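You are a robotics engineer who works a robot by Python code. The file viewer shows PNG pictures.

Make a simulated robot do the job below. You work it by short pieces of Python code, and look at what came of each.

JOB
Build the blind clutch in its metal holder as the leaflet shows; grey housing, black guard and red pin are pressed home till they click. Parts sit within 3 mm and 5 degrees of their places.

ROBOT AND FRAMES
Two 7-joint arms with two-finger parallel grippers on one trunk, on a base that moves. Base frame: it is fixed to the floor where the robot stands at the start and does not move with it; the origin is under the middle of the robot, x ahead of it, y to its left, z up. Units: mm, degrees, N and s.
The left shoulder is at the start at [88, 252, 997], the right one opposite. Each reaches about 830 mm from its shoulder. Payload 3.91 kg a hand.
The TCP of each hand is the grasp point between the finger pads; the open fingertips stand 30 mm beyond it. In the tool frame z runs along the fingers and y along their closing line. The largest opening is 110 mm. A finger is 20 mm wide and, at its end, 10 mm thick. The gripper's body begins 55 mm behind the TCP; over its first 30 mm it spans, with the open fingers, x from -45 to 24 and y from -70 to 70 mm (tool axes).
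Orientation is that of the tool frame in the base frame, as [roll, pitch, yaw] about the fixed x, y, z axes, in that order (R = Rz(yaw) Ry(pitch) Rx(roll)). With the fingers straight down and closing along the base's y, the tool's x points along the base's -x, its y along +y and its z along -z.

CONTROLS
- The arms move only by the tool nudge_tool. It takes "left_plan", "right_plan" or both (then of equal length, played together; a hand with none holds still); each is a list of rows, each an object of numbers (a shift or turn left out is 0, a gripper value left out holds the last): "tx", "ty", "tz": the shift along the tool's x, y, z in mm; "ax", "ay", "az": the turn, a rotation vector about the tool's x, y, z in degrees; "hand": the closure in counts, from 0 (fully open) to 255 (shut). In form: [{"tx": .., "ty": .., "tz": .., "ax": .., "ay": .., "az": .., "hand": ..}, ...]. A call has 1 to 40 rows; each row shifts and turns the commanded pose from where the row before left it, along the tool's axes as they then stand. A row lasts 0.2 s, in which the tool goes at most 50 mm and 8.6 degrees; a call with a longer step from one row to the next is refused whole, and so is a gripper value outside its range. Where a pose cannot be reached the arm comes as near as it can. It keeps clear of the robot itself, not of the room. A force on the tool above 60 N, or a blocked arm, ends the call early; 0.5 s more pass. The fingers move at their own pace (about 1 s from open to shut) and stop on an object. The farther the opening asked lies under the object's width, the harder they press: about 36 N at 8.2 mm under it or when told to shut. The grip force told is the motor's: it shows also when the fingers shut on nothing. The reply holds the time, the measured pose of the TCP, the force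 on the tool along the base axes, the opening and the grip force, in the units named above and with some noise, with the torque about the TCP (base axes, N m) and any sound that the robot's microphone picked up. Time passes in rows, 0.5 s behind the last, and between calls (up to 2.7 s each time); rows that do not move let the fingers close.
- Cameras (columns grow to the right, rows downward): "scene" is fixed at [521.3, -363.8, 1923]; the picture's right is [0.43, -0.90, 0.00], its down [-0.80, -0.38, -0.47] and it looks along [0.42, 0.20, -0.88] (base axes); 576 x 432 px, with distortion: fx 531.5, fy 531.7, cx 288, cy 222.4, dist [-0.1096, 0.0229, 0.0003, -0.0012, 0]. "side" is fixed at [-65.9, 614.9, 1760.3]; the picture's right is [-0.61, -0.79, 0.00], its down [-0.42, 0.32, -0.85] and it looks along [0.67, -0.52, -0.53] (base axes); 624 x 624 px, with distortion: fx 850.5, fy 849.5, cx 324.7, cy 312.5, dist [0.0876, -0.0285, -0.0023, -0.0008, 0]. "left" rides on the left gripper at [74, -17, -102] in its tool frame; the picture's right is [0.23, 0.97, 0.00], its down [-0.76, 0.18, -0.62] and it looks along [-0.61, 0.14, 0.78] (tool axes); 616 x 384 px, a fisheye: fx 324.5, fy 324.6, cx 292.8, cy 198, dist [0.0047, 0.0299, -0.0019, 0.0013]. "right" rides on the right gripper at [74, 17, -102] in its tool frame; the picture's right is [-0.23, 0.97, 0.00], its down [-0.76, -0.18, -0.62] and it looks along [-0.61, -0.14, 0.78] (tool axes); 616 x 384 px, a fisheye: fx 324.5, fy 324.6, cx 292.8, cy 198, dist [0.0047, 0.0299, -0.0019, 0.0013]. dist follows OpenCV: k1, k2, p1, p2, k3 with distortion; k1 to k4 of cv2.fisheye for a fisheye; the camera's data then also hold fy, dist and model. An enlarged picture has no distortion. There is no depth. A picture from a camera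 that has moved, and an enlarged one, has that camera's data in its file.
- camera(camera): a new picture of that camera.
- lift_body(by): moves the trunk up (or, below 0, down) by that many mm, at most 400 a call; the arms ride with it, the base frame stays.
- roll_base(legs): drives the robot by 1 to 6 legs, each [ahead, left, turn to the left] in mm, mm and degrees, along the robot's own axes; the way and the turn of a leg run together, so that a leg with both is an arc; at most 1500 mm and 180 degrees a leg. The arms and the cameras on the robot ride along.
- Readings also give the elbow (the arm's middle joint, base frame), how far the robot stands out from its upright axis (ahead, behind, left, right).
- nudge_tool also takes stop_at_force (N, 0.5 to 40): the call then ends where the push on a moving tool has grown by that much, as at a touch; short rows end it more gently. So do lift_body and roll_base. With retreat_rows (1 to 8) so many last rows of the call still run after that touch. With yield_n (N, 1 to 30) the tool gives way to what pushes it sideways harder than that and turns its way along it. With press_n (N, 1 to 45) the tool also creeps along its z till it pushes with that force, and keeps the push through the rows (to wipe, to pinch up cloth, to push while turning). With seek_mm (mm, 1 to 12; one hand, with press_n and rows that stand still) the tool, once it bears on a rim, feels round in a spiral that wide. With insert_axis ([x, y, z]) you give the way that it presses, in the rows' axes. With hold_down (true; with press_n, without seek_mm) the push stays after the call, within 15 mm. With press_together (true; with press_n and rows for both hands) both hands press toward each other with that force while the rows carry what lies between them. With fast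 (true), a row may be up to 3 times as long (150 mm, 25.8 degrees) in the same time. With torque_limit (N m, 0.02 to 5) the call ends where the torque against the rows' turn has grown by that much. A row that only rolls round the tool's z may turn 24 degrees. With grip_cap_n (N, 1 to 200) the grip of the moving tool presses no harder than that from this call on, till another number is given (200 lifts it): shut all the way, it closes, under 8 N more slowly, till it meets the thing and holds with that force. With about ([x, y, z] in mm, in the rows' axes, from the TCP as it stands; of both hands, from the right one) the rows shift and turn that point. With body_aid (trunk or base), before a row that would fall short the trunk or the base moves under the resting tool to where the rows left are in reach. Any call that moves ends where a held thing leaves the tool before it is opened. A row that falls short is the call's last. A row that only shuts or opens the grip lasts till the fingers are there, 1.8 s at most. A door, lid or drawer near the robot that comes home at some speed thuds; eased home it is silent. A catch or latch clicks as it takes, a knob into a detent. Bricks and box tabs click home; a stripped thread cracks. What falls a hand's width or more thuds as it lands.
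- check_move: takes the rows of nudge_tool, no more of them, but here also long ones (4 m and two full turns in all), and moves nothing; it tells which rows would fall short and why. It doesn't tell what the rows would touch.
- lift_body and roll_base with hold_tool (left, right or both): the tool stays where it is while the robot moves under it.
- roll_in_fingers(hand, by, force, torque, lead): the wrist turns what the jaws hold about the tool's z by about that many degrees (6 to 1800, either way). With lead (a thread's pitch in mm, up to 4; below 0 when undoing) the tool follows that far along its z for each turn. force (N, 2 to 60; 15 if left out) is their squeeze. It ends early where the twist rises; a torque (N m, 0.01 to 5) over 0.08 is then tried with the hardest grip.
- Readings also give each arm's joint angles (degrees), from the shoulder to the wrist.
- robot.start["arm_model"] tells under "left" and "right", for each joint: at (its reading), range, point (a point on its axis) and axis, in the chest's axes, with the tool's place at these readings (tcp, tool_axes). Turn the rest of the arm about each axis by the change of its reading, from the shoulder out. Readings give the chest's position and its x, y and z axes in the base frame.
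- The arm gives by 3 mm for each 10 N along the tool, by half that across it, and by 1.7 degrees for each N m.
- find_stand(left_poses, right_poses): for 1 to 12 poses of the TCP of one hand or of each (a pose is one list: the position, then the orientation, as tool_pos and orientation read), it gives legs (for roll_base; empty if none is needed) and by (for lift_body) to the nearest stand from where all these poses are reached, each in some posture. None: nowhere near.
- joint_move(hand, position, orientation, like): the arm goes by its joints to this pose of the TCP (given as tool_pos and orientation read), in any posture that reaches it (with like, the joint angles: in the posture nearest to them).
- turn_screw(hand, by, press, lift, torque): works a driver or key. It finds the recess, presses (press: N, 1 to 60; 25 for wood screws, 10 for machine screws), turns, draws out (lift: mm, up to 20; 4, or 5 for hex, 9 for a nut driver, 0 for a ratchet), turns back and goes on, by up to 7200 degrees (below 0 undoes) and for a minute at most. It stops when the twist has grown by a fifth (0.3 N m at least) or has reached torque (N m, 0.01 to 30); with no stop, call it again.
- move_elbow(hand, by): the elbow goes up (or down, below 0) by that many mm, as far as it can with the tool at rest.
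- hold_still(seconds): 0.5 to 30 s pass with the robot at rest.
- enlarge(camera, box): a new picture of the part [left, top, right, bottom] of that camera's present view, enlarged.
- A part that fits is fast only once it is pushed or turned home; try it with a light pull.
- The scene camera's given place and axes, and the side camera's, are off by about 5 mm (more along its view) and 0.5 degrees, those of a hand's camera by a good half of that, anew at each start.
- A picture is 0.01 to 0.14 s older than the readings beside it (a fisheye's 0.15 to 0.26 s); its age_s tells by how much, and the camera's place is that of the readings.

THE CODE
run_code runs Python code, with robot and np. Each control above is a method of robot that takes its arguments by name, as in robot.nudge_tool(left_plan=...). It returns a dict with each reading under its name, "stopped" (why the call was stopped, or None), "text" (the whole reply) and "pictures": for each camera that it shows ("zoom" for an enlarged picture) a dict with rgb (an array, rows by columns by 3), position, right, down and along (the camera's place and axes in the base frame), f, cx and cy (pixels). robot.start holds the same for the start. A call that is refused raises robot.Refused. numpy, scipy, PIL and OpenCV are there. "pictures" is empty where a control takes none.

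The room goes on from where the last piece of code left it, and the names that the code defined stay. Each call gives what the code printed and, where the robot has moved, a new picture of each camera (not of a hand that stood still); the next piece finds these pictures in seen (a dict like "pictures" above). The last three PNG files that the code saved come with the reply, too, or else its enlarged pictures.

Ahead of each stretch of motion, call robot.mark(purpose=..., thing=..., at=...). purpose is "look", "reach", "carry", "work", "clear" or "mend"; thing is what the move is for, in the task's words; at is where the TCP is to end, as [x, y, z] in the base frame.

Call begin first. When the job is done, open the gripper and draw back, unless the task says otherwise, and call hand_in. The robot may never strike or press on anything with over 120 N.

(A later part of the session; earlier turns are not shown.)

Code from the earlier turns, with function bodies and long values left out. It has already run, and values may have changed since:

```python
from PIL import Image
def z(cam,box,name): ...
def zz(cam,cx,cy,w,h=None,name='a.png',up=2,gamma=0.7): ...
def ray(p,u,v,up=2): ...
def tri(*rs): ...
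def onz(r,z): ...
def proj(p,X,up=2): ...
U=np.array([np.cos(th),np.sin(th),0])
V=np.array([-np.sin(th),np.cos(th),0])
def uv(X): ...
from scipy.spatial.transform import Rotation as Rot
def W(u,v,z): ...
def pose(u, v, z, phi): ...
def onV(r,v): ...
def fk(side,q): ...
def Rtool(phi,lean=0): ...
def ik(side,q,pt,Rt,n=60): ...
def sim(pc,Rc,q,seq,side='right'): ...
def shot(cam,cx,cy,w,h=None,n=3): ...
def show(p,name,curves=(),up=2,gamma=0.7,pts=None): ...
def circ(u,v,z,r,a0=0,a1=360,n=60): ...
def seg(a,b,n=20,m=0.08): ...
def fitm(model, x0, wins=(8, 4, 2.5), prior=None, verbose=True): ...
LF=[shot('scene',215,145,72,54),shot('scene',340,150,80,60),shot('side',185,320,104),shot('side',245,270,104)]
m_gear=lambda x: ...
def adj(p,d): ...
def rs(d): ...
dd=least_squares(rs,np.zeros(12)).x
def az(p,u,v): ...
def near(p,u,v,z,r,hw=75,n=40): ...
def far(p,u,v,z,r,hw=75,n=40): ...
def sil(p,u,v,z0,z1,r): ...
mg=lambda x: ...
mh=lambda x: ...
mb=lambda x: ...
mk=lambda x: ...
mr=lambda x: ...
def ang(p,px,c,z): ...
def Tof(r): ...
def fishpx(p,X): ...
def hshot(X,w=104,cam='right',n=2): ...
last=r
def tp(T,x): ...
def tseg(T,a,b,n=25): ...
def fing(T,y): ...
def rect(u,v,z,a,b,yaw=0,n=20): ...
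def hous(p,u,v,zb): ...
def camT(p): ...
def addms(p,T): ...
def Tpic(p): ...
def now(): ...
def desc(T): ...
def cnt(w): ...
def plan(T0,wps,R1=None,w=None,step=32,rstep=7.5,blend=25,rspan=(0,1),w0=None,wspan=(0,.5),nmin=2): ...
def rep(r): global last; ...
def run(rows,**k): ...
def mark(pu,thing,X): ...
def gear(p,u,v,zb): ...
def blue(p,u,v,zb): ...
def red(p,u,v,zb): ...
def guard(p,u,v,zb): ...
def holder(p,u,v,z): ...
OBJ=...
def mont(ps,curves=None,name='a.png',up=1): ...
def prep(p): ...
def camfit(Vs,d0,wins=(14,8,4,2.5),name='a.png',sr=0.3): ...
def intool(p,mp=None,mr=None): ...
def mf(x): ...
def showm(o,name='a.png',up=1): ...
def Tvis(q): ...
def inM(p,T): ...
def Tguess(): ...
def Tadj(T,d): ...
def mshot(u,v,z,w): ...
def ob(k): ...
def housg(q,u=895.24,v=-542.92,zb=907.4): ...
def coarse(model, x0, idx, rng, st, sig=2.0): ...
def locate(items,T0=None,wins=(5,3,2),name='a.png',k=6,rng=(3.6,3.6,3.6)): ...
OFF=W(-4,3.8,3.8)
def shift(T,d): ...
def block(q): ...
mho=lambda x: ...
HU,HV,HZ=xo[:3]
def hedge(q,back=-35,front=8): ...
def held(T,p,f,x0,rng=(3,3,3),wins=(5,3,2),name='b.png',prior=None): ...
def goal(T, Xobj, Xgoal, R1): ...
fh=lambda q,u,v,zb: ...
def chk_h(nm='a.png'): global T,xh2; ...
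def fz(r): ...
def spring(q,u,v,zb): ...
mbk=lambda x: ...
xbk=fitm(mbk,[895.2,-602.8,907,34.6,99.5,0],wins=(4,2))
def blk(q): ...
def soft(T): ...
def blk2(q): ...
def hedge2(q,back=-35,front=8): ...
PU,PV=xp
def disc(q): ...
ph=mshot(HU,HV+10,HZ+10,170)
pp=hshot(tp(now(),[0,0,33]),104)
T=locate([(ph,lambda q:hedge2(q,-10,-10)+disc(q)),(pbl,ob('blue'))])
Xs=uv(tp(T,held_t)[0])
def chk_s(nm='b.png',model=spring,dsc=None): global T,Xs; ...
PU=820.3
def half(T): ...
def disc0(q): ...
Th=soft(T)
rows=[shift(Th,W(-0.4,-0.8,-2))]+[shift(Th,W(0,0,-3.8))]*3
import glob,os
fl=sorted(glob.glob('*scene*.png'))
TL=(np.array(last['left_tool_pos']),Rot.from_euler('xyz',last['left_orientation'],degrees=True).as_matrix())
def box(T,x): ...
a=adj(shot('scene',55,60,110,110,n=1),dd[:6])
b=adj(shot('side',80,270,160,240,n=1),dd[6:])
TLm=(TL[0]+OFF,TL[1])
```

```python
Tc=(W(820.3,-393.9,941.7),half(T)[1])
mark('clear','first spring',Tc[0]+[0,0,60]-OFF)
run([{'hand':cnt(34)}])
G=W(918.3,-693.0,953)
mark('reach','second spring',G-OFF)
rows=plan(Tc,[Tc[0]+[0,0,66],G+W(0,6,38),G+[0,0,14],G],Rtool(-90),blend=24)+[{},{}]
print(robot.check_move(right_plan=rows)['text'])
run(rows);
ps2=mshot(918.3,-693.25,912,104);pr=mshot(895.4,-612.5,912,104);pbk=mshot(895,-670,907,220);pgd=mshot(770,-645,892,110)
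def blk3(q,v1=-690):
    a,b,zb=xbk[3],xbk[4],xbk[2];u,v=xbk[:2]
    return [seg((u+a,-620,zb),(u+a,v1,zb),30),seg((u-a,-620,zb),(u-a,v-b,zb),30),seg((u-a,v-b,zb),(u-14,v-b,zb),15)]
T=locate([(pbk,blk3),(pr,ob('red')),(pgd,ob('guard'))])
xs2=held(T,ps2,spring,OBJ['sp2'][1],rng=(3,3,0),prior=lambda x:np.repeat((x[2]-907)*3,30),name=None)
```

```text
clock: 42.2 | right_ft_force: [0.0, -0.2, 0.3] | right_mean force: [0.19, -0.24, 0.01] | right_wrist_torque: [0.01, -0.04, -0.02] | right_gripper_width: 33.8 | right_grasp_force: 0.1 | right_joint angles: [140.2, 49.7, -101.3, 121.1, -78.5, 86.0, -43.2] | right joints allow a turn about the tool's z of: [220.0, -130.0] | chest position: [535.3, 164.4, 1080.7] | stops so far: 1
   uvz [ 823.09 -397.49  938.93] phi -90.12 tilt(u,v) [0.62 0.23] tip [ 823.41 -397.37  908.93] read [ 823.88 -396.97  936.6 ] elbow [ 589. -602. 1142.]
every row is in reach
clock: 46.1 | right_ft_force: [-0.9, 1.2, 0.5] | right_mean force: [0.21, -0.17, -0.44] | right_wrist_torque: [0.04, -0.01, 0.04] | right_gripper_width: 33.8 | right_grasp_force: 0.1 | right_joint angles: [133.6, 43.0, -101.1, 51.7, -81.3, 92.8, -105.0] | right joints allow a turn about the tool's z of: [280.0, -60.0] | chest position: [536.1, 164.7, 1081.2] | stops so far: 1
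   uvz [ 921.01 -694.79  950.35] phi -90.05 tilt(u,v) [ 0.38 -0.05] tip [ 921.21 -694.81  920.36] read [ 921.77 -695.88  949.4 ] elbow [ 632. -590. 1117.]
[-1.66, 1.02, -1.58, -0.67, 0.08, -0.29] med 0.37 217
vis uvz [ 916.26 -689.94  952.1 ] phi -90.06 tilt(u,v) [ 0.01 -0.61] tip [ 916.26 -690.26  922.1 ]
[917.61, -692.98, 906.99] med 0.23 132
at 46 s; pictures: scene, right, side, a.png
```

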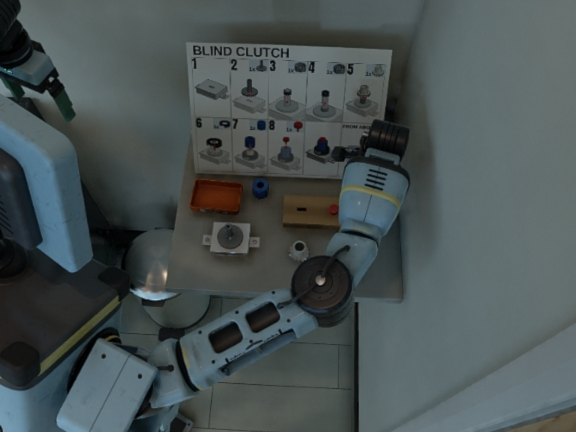

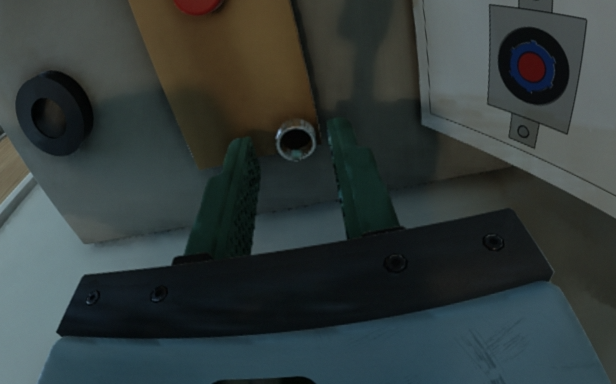

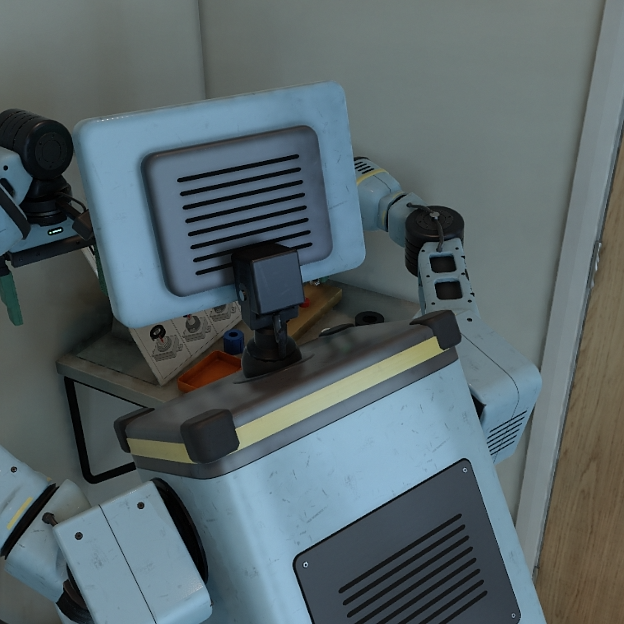

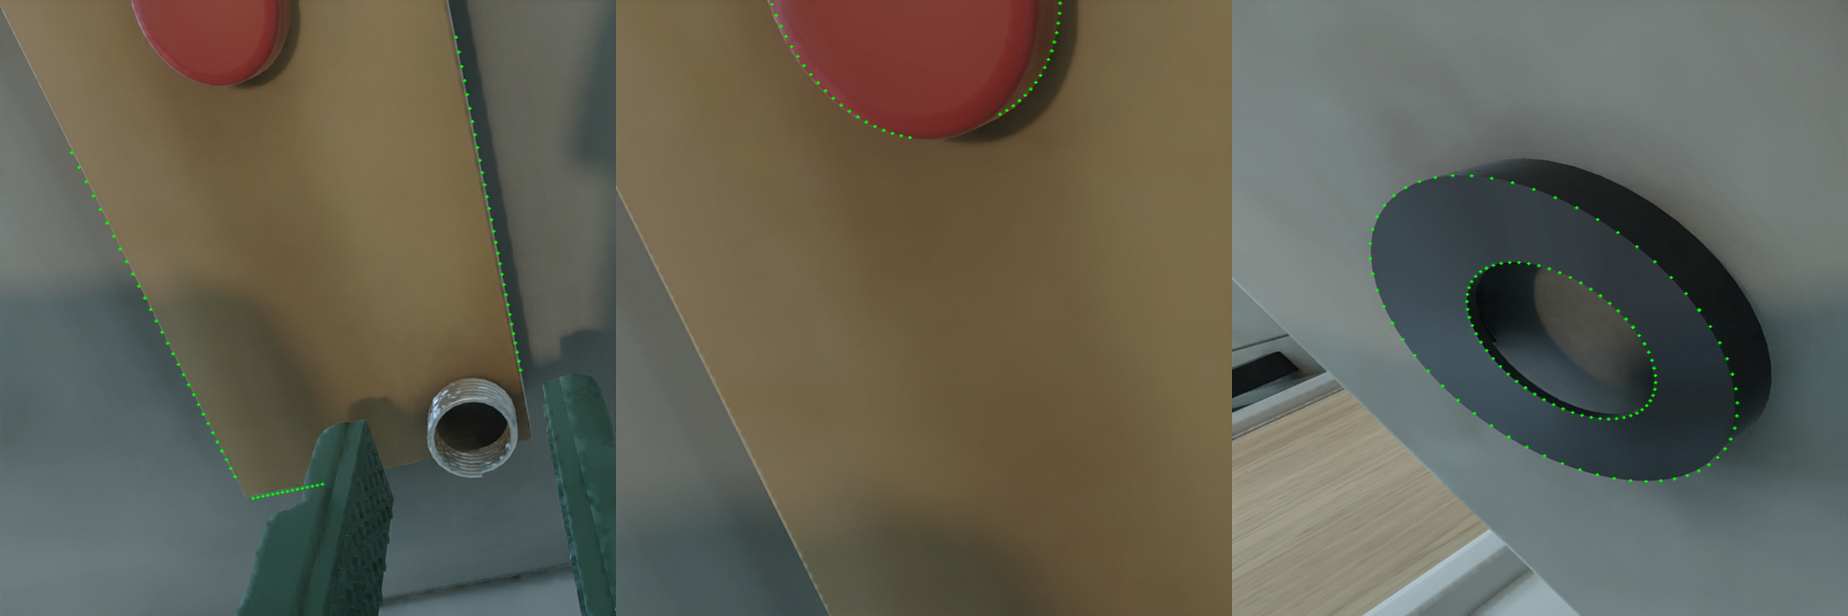

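```python
Ts=soft(T)
G=Ts[0]+W(1.3,-2.4,-13.6);mark('reach','second spring',G-OFF)
run(plan(Ts,[G],None,step=7)+[{'hand':255},{},{}],grip_cap_n=12);
ps2=mshot(918.3,-693.25,912,104);pr=mshot(895.4,-612.5,912,104);pbk=mshot(895,-670,907,220);pgd=mshot(770,-645,892,110)
T=locate([(pbk,lambda q:blk3(q,-678)),(pr,ob('red')),(pgd,ob('guard'))],name=None)
xs2=held(T,ps2,spring,OBJ['sp2'][1],rng=(3,3,0),prior=lambda x:np.repeat((x[2]-907)*3,30))
print(T[1].T@(W(*xs2)-T[0]))
```

```text
clock: 48.5 | right_ft_force: [-0.2, 0.1, 0.2] | right_mean force: [0.13, 0.36, 0.1] | right_wrist_torque: [-0.01, 0.01, 0.02] | right_gripper_width: 19.1 | right_grasp_force: 10.1 | right_joint angles: [132.1, 42.7, -101.1, 50.6, -81.6, 91.8, -105.7] | right joints allow a turn about the tool's z of: [280.0, -60.0] | chest position: [536.1, 164.6, 1081.2] | stops so far: 1
   uvz [ 921.12 -698.89  936.21] phi -90.22 tilt(u,v) [ 0.08 -0.1 ] tip [ 921.16 -698.94  906.21] read [ 921.76 -700.01  936.5 ] elbow [ 635. -587. 1111.]
[-1.86, 2.11, -1.2, -0.54, 0.02, -0.15] med 0.24 192
vis uvz [ 916.55 -692.98  938.95] phi -89.96 tilt(u,v) [-0.24 -0.54] tip [ 916.42 -693.26  908.95]
[916.45, -692.51, 907.0] med 0.16 123
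[ 0.76  0.03 31.94]
at 49 s; pictures: scene, right, side, b.png
```

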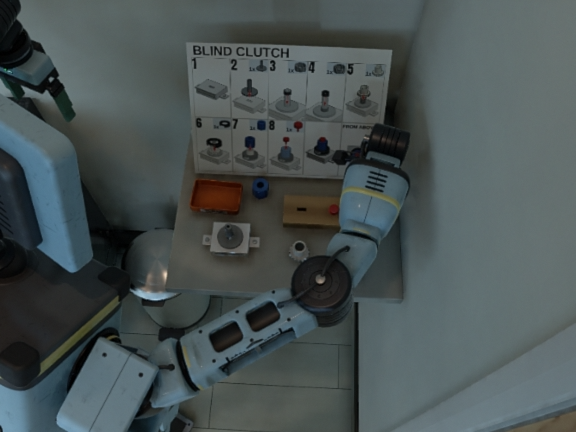

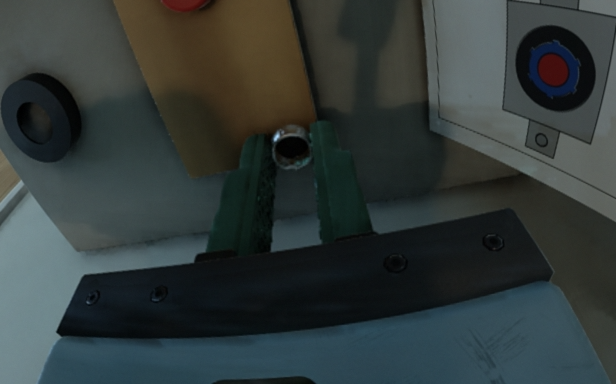

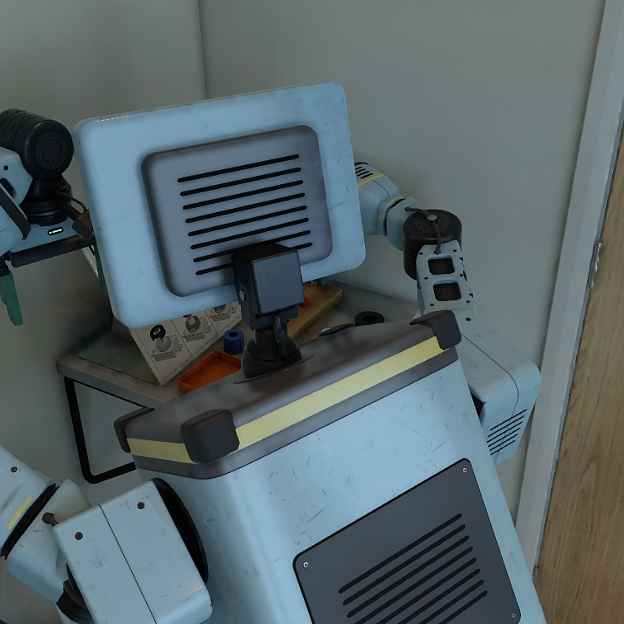

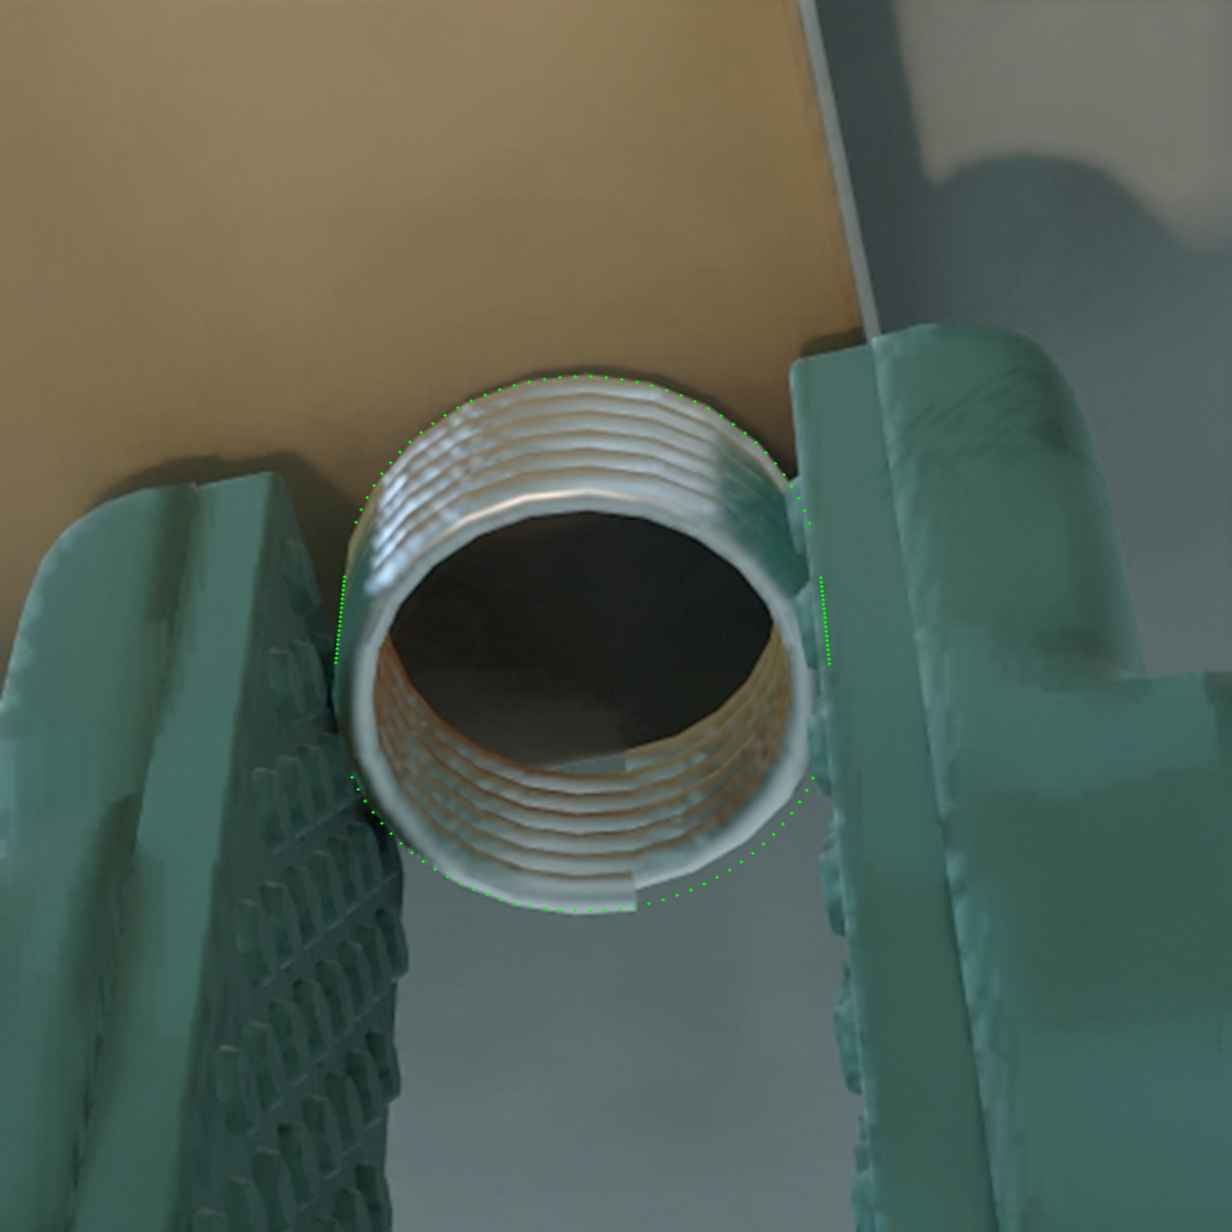

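```python
held_t=np.array([0.65,0.03,31.9])
Ts=soft(T);R1=Rtool(-90);G=W(PU-0.6,PV+1.0,HZ+52+6)-R1@held_t
mark('carry','second spring',G-OFF)
run(plan(Ts,[Ts[0]+[0,0,40],G+W(8,-22,26),G+[0,0,16],G],R1,step=28,blend=20)+[{},{}]);
def disc(q): return [near(q,PU,PV,HZ+5,27.9,110),near(q,PU,PV,HZ,27.9,60)]+sil(q,PU,PV,HZ+26,HZ+44,7.35)
chk_s()
```

```text
clock: 52.6 | right_ft_force: [0.0, -0.3, 0.0] | right_mean force: [0.06, 0.09, -0.52] | right_wrist_torque: [0.04, 0.01, -0.01] | right_gripper_width: 19.1 | right_grasp_force: 10.4 | right_joint angles: [145.1, 48.5, -97.8, 117.5, -71.6, 91.5, -44.7] | right joints allow a turn about the tool's z of: [220.0, -130.0] | chest position: [535.9, 164.7, 1081.5] | stops so far: 1
   uvz [ 827.61 -398.21  994.29] phi -90.24 tilt(u,v) [0.13 0.21] tip [ 827.68 -398.1   964.29] read [ 827.42 -397.61  992.5 ] elbow [ 591. -594. 1161.]
[0.11, -1.29, -1.94, 0.07, -0.18, -0.06] med 0.27 284
vis uvz [ 823.11 -395.34  995.26] phi -89.93 tilt(u,v) [0.26 0.2 ] tip [ 823.25 -395.24  965.26]
held [ 823.29 -394.58  963.36] off [ 2.99 -1.04 58.21]
at 53 s; pictures: scene, right, side, b.png
```

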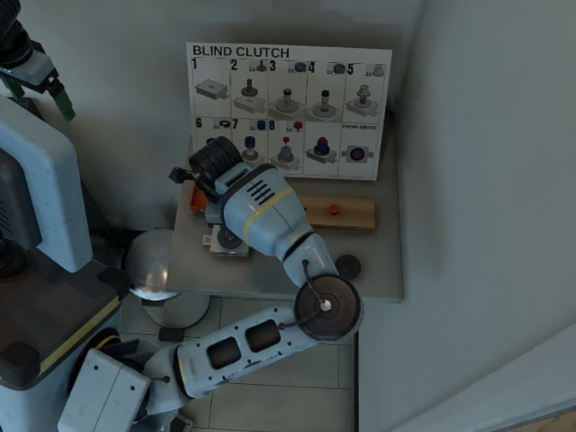

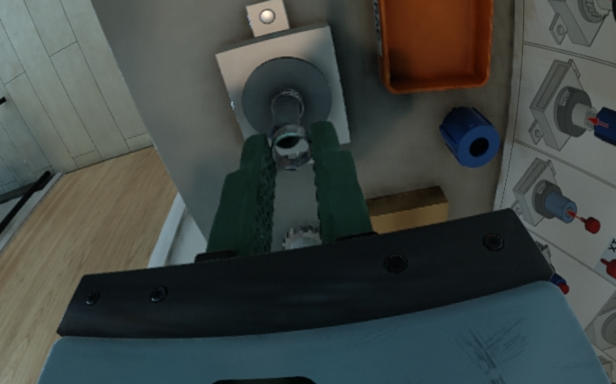

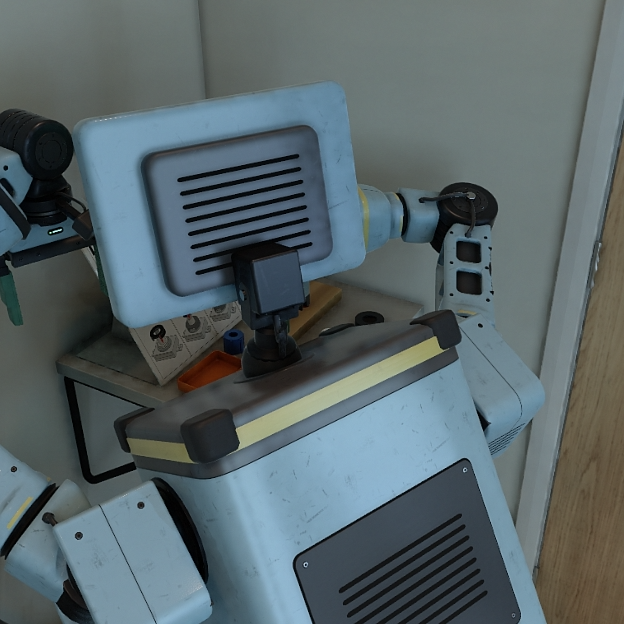

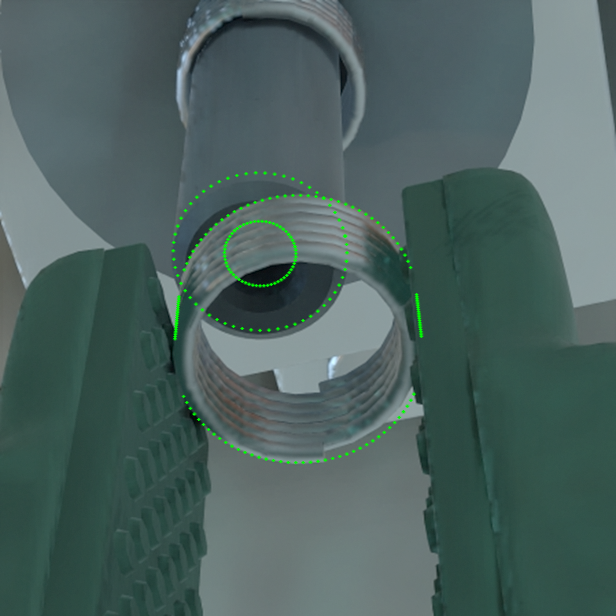

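```python
def posttop(q,hw=40): return [far(q,PU,PV,HZ+50.8,7.35,hw)]
def chk_s(nm='b.png',model=spring,dsc=None,top=posttop):
    global T,Xs
    ph=mshot(HU,HV+10,HZ+10,180);pbl=mshot(946.8,-448.3,910,104);pp=hshot(tp(now(),[0,0,33]),104)
    T=locate([(ph,lambda q:hedge2(q,-10,-10)+(dsc or disc)(q)),(pbl,ob('blue'))]+([(pp,top)] if top else []),name=None,wins=(8,4,2))
    Xs=uv(tp(T,held_t)[0]);print('held',Xs,'off',Xs-[PU,PV,HZ])
    q=inM(pp,T);show(q,nm,model(q,*Xs)+[circ(PU,PV,HZ+50.8,3.02),circ(PU,PV,HZ+50.8,7.35)],up=1)
d=W(-2.8,0.2,0)
mark('carry','second spring',W(PU,PV,HZ+15+31.9)-OFF)
run([shift(T,d/2+[0,0,-2]),shift(T,d/2+[0,0,-2]),{},{}]);chk_s()
```

```text
clock: 53.5 | right_ft_force: [0.2, -0.6, 0.0] | right_mean force: [0.26, 0.29, 0.09] | right_wrist_torque: [0.03, -0.02, 0.02] | right_gripper_width: 19.1 | right_grasp_force: 10.3 | right_joint angles: [144.9, 49.0, -97.9, 118.3, -71.9, 91.3, -44.5] | right joints allow a turn about the tool's z of: [220.0, -130.0] | chest position: [536.0, 164.7, 1081.5] | stops so far: 1
   uvz [ 823.83 -397.77  990.35] phi -90.30 tilt(u,v) [0.1  0.25] tip [ 823.88 -397.64  960.35] read [ 825.91 -397.07  989.1 ] elbow [ 590. -600. 1163.]
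[-0.24, -0.35, -0.63, -0.13, -0.09, -0.33] med 0.22 381
vis uvz [ 820.51 -393.85  992.89] phi -90.29 tilt(u,v) [0.13 0.07] tip [ 820.58 -393.81  962.89]
held [ 820.62 -393.16  960.99] off [ 0.32  0.38 55.84]
at 54 s; pictures: scene, side, b.png
```

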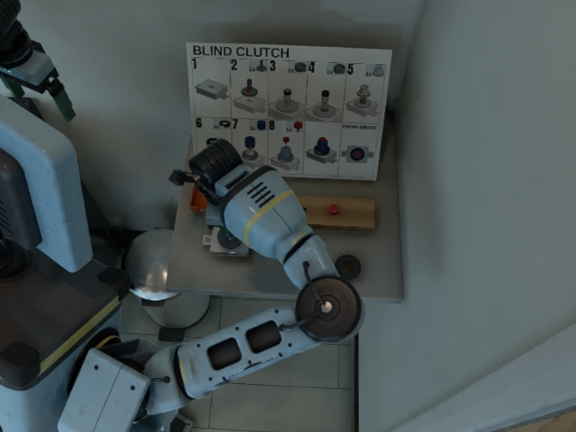

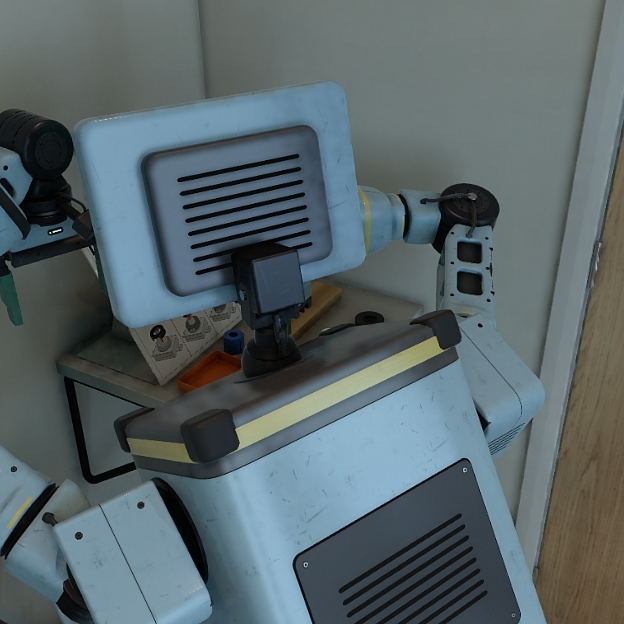

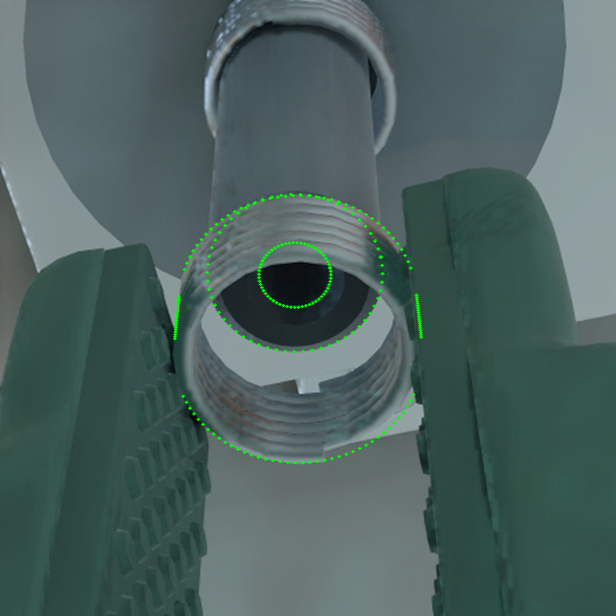

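```python
Th=soft(T)
rows=[shift(Th,W(-0.3,-0.35,-3))]+[shift(Th,W(0,0,-3))]*2+[shift(Th,W(-0.05,-0.04,-4.7))]*6+[shift(Th,W(0,0,-2.8))]
run(rows,stop_at_force=6);
ptop=lambda q:[circ(PU,PV,HZ+50.8,3.02)]+sil(q,PU,PV,HZ+35,HZ+49,7.35)
chk_s(dsc=disc0,top=ptop)
```

```text
clock: 56.0 | right_ft_force: [0.4, 0.0, 2.5] | right_wrist_torque: [0.02, -0.04, 0.01] | right_gripper_width: 19.1 | right_grasp_force: 11.0 | right_joint angles: [141.7, 49.8, -100.8, 120.4, -76.5, 87.2, -43.7] | right joints allow a turn about the tool's z of: [220.0, -130.0] | chest position: [535.9, 164.7, 1081.4] | stops so far: 1
   uvz [ 822.67 -400.06  950.06] phi -90.27 tilt(u,v) [0.25 0.2 ] tip [ 822.81 -399.95  920.06] read [ 823.09 -397.83  950.3 ] elbow [ 589. -600. 1146.]
[0.91, 0.65, -0.02, 0.04, -0.04, -0.4] med 0.28 357
vis uvz [ 819.98 -394.9   953.96] phi -90.28 tilt(u,v) [0.28 0.27] tip [ 820.12 -394.76  923.96]
held [ 820.16 -394.1   922.06] off [-0.14 -0.56 16.91]
at 56 s; pictures: scene, right, side, b.png
```

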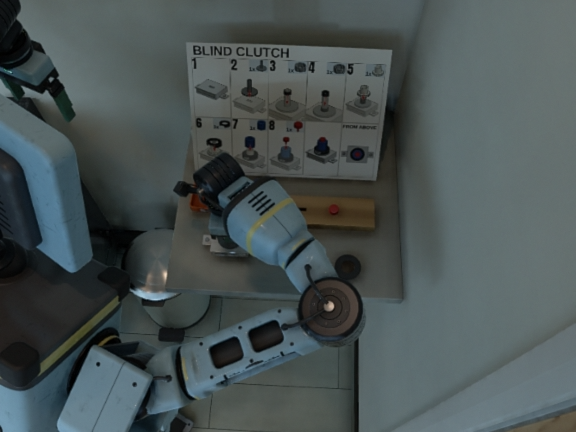

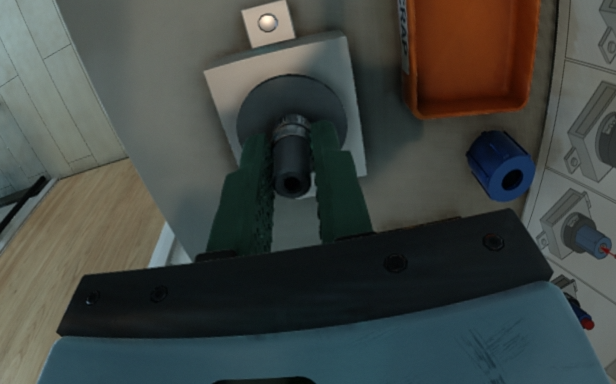

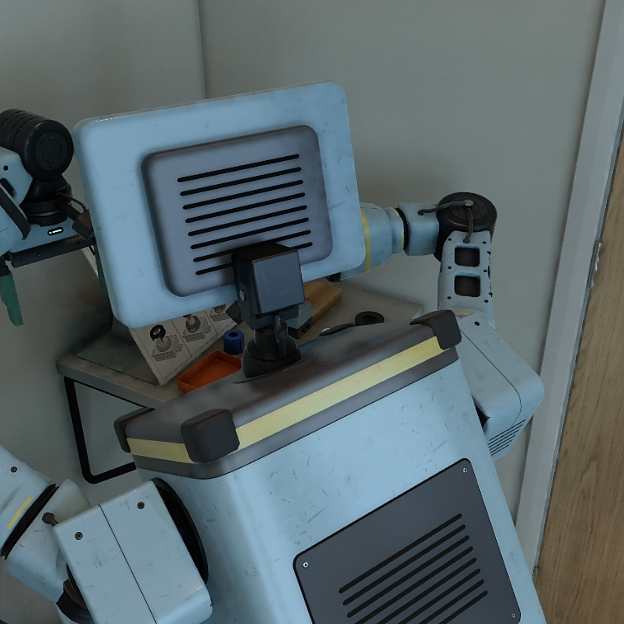

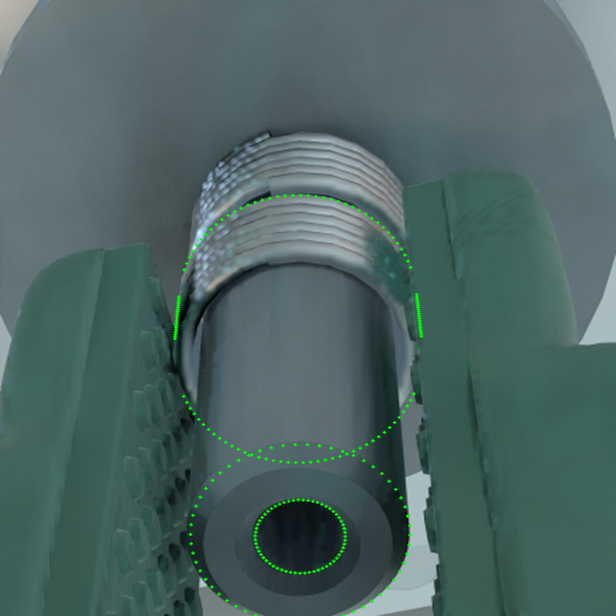

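```python
Tc=(T[0]-[0,0,1.1],soft(T)[1])
mark('clear','second spring',Tc[0]+[0,0,50]-OFF)
run([{'hand':cnt(44)}])
G=W(802,-541.7,946)
mark('reach','white gear',G-OFF)
run(plan(Tc,[Tc[0]+[0,0,55],G+W(0,0,45),G],Rtool(-90),blend=24)+[{},{}]);
def blkL(q):
    a,b,zb=xbk[3],xbk[4],xbk[2];u,v=xbk[:2]
    return [seg((u-a,v+b,zb),(u+a,v+b,zb),25),seg((u+a,v+b,zb),(u+a,-580,zb),25)]
def chk_g(nm='a.png'):
    global T,xg2
    pg=mshot(802,-541.7,905,110);pbk=mshot(895,-540,907,170);pgd=mshot(770,-645,892,110);pr=mshot(895.4,-612.5,912,104)
    T=locate([(pg,ob('gear')),(pbk,blkL)],name=nm)
chk_g()
sc=adj(shot('scene',235,235,96,72),dd[:6]);show(sc,'b.png',up=1);
show(LF[3],'c.png');
```

```text
clock: 56.5 | right_ft_force: [0.5, 0.6, -0.3] | right_mean force: [0.02, -0.08, 1.03] | right_wrist_torque: [0.02, 0.01, -0.03] | right_gripper_width: 43.9 | right_grasp_force: 0.0 | right_joint angles: [141.6, 49.7, -101.0, 120.5, -76.7, 87.1, -43.7] | right joints allow a turn about the tool's z of: [220.0, -130.0] | chest position: [536.0, 164.6, 1081.3] | stops so far: 1
   uvz [ 823.4  -400.06  949.18] phi -90.20 tilt(u,v) [0.24 0.19] tip [ 823.53 -399.96  919.18] read [ 823.46 -398.75  949.4 ] elbow [ 589. -598. 1146.]
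clock: 59.0 | right_ft_force: [0.1, -0.2, 1.1] | right_mean force: [0.08, 0.25, -0.27] | right_wrist_torque: [-0.02, 0.01, 0.01] | right_gripper_width: 43.9 | right_grasp_force: 0.1 | right_joint angles: [138.9, 65.4, -100.6, 109.5, -81.4, 92.3, -69.3] | right joints allow a turn about the tool's z of: [240.0, -100.0] | chest position: [535.4, 164.2, 1082.2] | stops so far: 1
   uvz [ 803.68 -545.85  943.03] phi -90.29 tilt(u,v) [0.13 0.18] tip [ 803.75 -545.76  913.03] read [ 804.04 -544.55  942.6 ] elbow [ 506. -625. 1116.]
[1.13, 0.92, 0.39, 0.13, 0.16, -0.32] med 0.25 183
vis uvz [ 801.27 -541.    947.  ] phi -90.21 tilt(u,v) [0.07 0.43] tip [ 801.3  -540.78  917.  ]
at 59 s; pictures: scene, right, side, a.png, b.png, c.png
```

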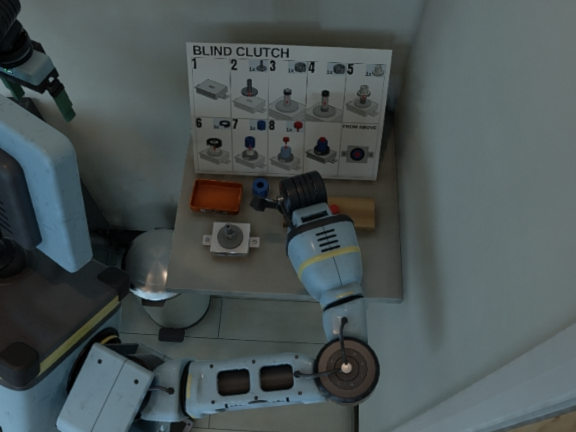

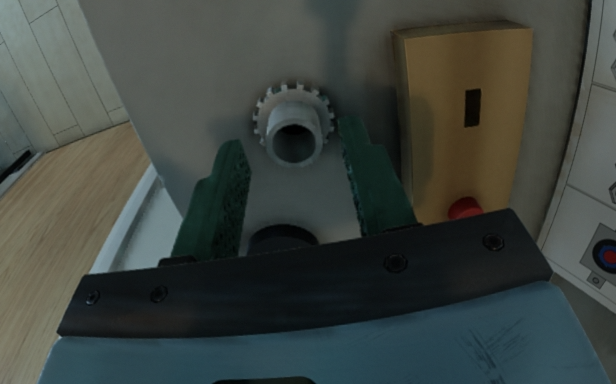

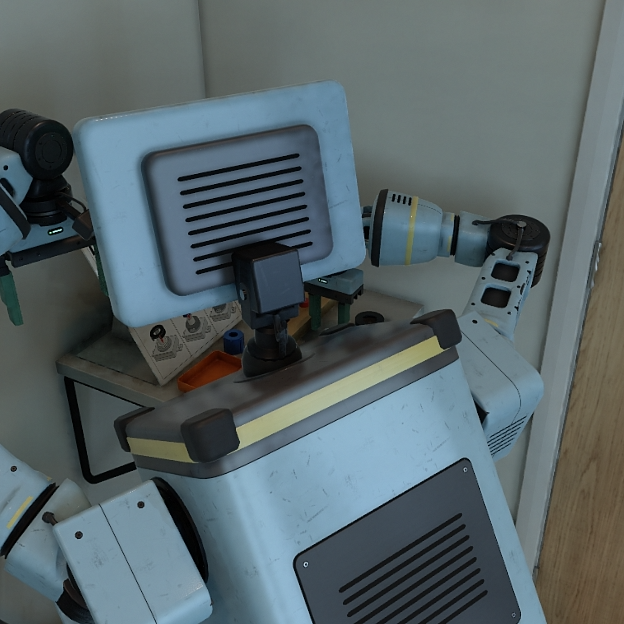

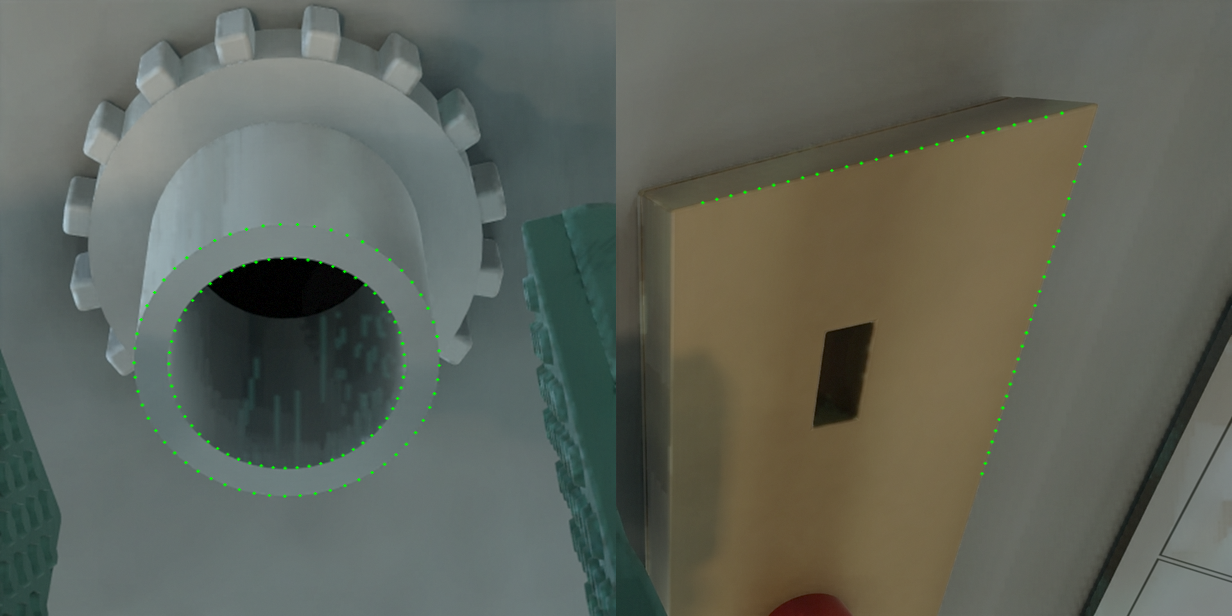

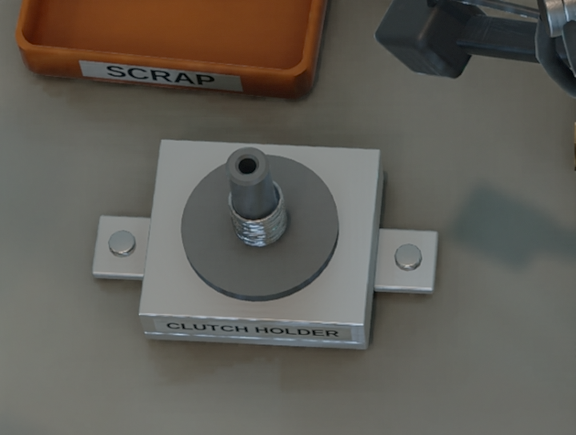

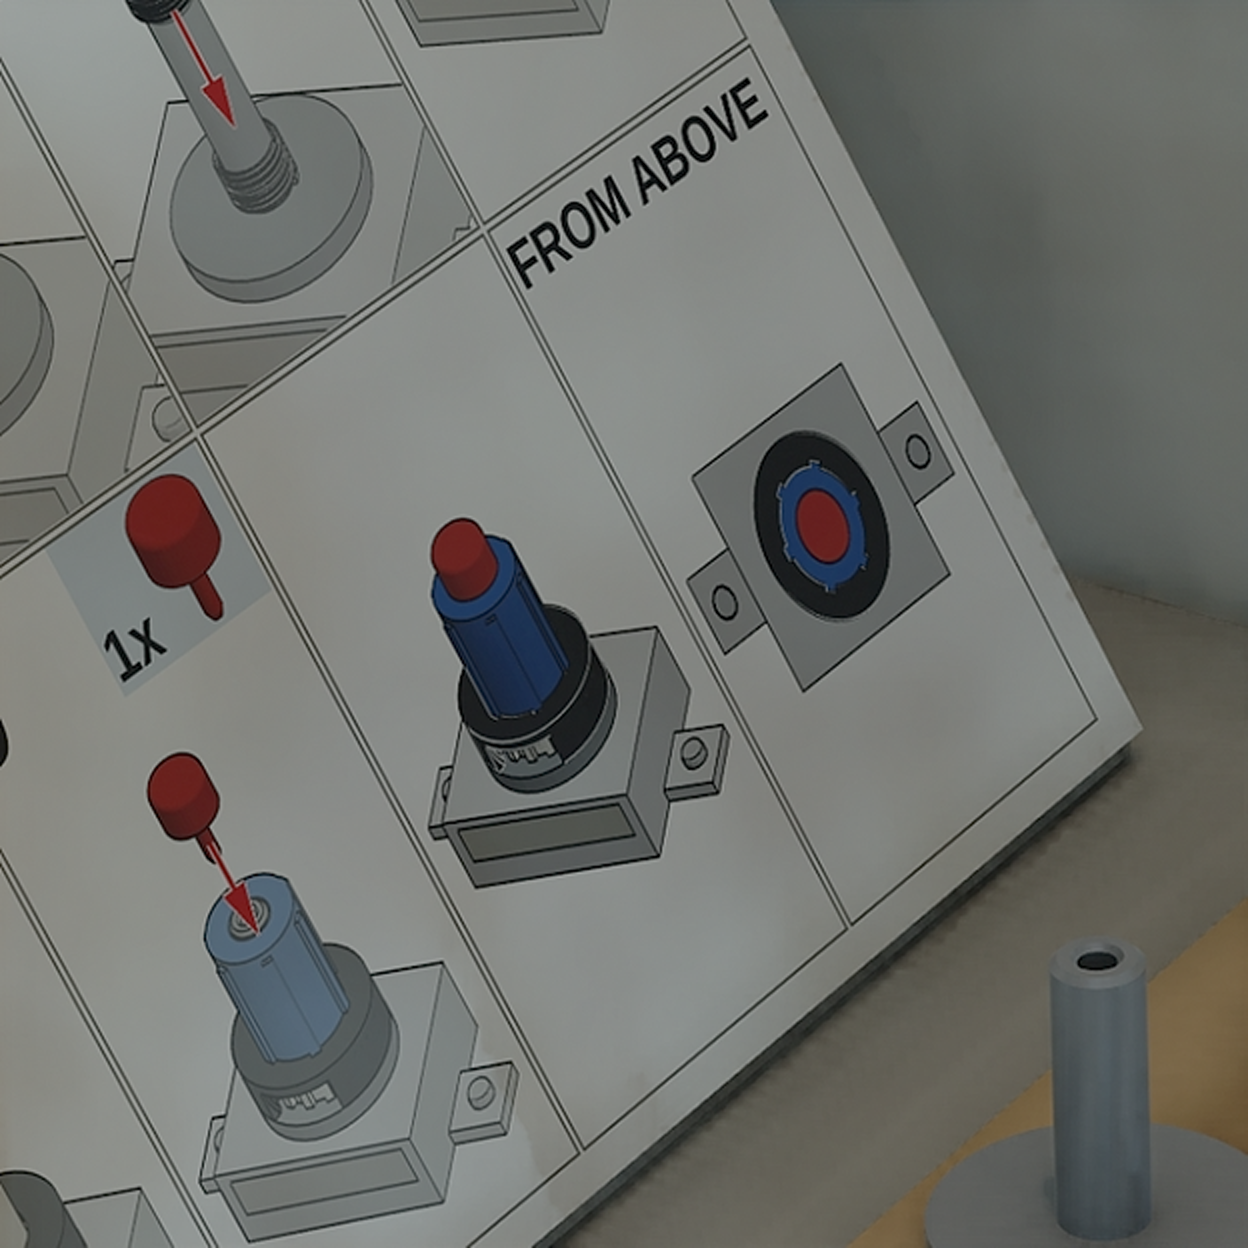

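```python
Ts=soft(T)
G=Ts[0]+W(0.7,-0.9,-21.5);mark('reach','white gear',G-OFF)
run(plan(Ts,[G],None,step=9)+[{'hand':255},{},{}],grip_cap_n=25);
pg=mshot(802,-541.7,905,120);pbk=mshot(895,-540,907,170)
def gearh(q,u,v,zb): return [circ(u,v,zb+30.7,10.43),near(q,u,v,zb+30.7,13.5,55),far(q,u,v,zb+30.7,13.5,55),near(q,u,v,zb+7.8,19.35,45)]
q=inM(pg,Tguess());Tg=Tguess()
xg2=held(Tg,pg,lambda q,u,v,zb:gearh(q,u,v,zb)[:3],uv(Tg[0])+[0,0,-42],name=None)
held_t=Tg[1].T@(W(*xg2)-Tg[0]);print(held_t)
T=locate([(pbk,lambda q:blkL(q)[:1]+[seg((860.4,-503,907.1),(860.4,-530,907.1)),seg((930,-503,907.1),(930,-570,907.1))]+rect(895.2,-542.9,907.1,4.6,10.6))],name=None)
assert abs(last['right_gripper_width']-26.5)<1.5
Ts=((T[0]+Tg[0])/2,soft(T)[1]);R1=Rtool(-90.4);G=W(PU-0.6,PV+0.8,HZ+52+6)-R1@held_t
mark('carry','white gear',G-OFF)
run(plan(Ts,[Ts[0]+[0,0,65],G+W(0,-25,26),G+[0,0,16],G],R1,step=26,blend=20)+[{},{}]);
def chk2(model,rng=(1.2,1.2,2),w=130,dsc=None,top=None,blu=True,nm='b.png',full=None):
    global T,Xs,held_t,pp,ph
    ph=mshot(HU,HV+10,HZ+10,170);pp=hshot(tp(now(),[0,0,30]),w)
    it=[(ph,lambda q:hedge2(q,-10,-10)+(dsc or disc0)(q))]+([(mshot(946.8,-448.3,910,104),ob('blue'))] if blu else [])+([(pp,top)] if top else [])
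    T=locate(it,name=None,wins=(8,4,2))
    Xs=held(T,pp,model,uv(tp(T,held_t)[0]),rng=rng,name=None);print('in hand',T[1].T@(W(*Xs)-T[0]),'off',Xs-[PU,PV,HZ])
    q=inM(pp,T);q2=inM(ph,T);mont([q,q2],[model(q,*Xs)+[circ(PU,PV,HZ+50.8,3.02),circ(PU,PV,HZ+50.8,7.35)],it[0][1](q2)],nm)
gm=lambda q,u,v,zb:gearh(q,u,v,zb)[:3]
chk2(gm)
```

```text
clock: 61.6 | right_ft_force: [0.0, 0.3, -0.7] | right_mean force: [0.1, -0.02, -0.15] | right_wrist_torque: [0.01, 0.02, -0.02] | right_gripper_width: 25.6 | right_grasp_force: 23.9 | right_joint angles: [138.3, 65.6, -103.8, 109.9, -82.9, 89.0, -69.5] | right joints allow a turn about the tool's z of: [240.0, -100.0] | chest position: [535.5, 164.2, 1082.2] | stops so far: 1
   uvz [ 804.26 -546.51  921.32] phi -90.28 tilt(u,v) [0.18 0.17] tip [ 804.36 -546.42  891.32] read [ 805.77 -547.13  920.4 ] elbow [ 503. -627. 1112.]
[801.1, -542.29, 884.14] med 0.5 134
[ 0.6  -0.02 40.52]
[-0.55, 1.23, 0.51, -0.19, 0.19, -0.64] med 0.27 165
vis uvz [ 800.99 -541.67  925.17] phi -90.53 tilt(u,v) [-0.11  0.09] tip [ 800.93 -541.62  895.17]
clock: 64.5 | right_ft_force: [-1.0, -0.4, -0.8] | right_mean force: [0.02, 0.1, -0.37] | right_wrist_torque: [-0.01, -0.01, -0.03] | right_gripper_width: 25.6 | right_grasp_force: 23.8 | right_joint angles: [145.8, 48.9, -97.4, 117.9, -70.9, 92.1, -44.6] | right joints allow a turn about the tool's z of: [220.0, -130.0] | chest position: [535.6, 164.3, 1081.7] | stops so far: 1
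   uvz [ 822.16 -397.55  998.01] phi -90.30 tilt(u,v) [0.18 0.18] tip [ 822.26 -397.46  968.01] read [ 823.6 -397.4  997.9] elbow [ 588. -597. 1168.]
[0.73, -0.17, -0.33, 0.07, -0.14, -0.43] med 0.26 302
vis uvz [ 819.49 -394.12 1001.42] phi -90.32 tilt(u,v) [0.3  0.25] tip [ 819.64 -393.99  971.42]
[819.54, -393.53, 960.55] med 0.46 136
in hand [ 0.42 -0.17 40.87] off [-0.76  0.01 55.4 ]
at 65 s; pictures: scene, right, side, b.png
```

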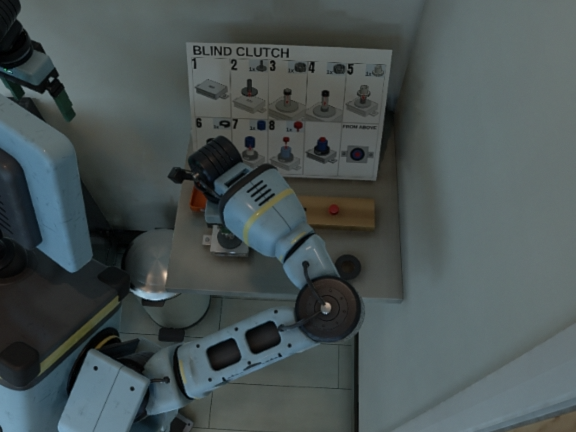

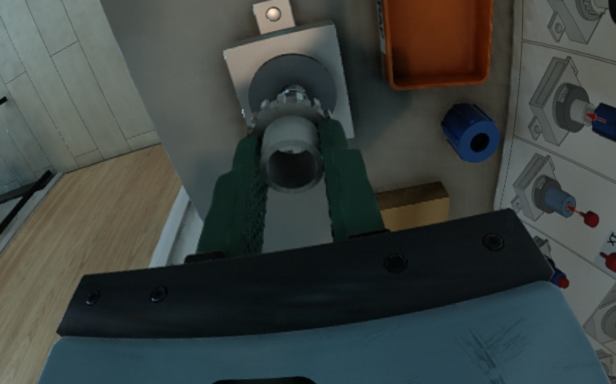

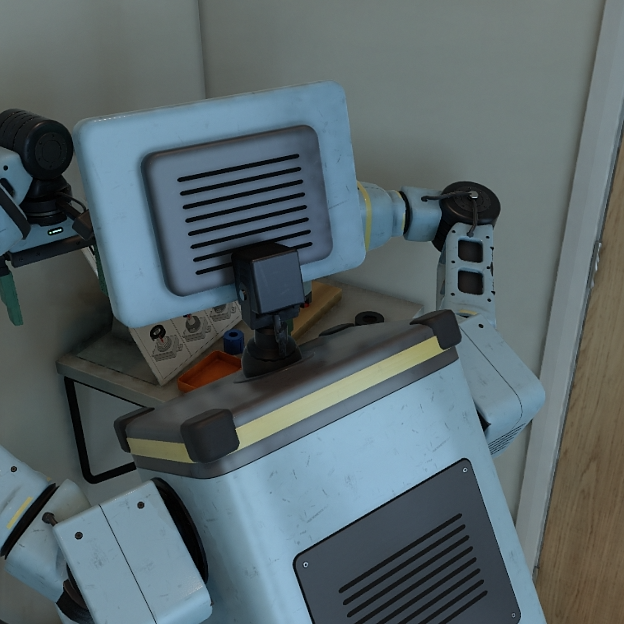

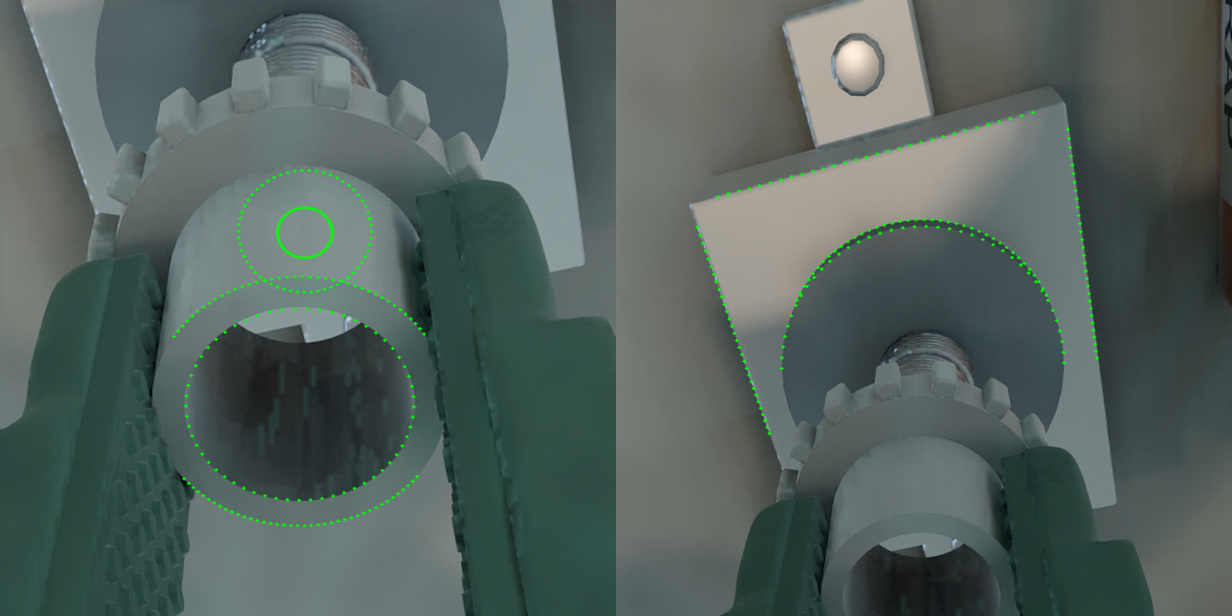

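```python
held_t=np.array([0.05,-0.05,41.6])
Th=soft(T);mark('carry','white gear',W(PU,PV,HZ+5+41.6)-OFF)
rows=[shift(Th,W(0.4,0.3,-4))]+[shift(Th,W(0.08,0.1,-5))]*4+[{},{}]
run(rows,stop_at_force=6);chk2(gm);print(uv(tp(T,held_t)[0])-[PU,PV,HZ])
```

```text
clock: 66.1 | right_ft_force: [-0.6, -0.5, 0.1] | right_mean force: [-0.21, -0.12, -0.39] | right_wrist_torque: [-0.01, 0.0, 0.0] | right_gripper_width: 25.6 | right_grasp_force: 24.0 | right_joint angles: [143.2, 49.0, -98.4, 119.1, -73.7, 90.0, -43.9] | right joints allow a turn about the tool's z of: [220.0, -130.0] | chest position: [535.6, 164.2, 1081.7] | stops so far: 1
   uvz [ 823.85 -396.53  975.45] phi -90.22 tilt(u,v) [0.17 0.23] tip [ 823.94 -396.41  945.45] read [ 824.07 -397.81  975.8 ] elbow [ 592. -598. 1154.]
[1.03, 1.0, -1.34, 0.03, -0.13, -0.46] med 0.25 302
vis uvz [ 821.3  -392.85  978.08] phi -90.32 tilt(u,v) [0.27 0.25] tip [ 821.44 -392.73  948.08]
[821.34, -392.22, 937.3] med 0.47 134
in hand [ 0.46 -0.15 40.78] off [ 1.04  1.32 32.15]
[ 1.15  0.91 31.33]
at 66 s; pictures: scene, right, side, b.png
```

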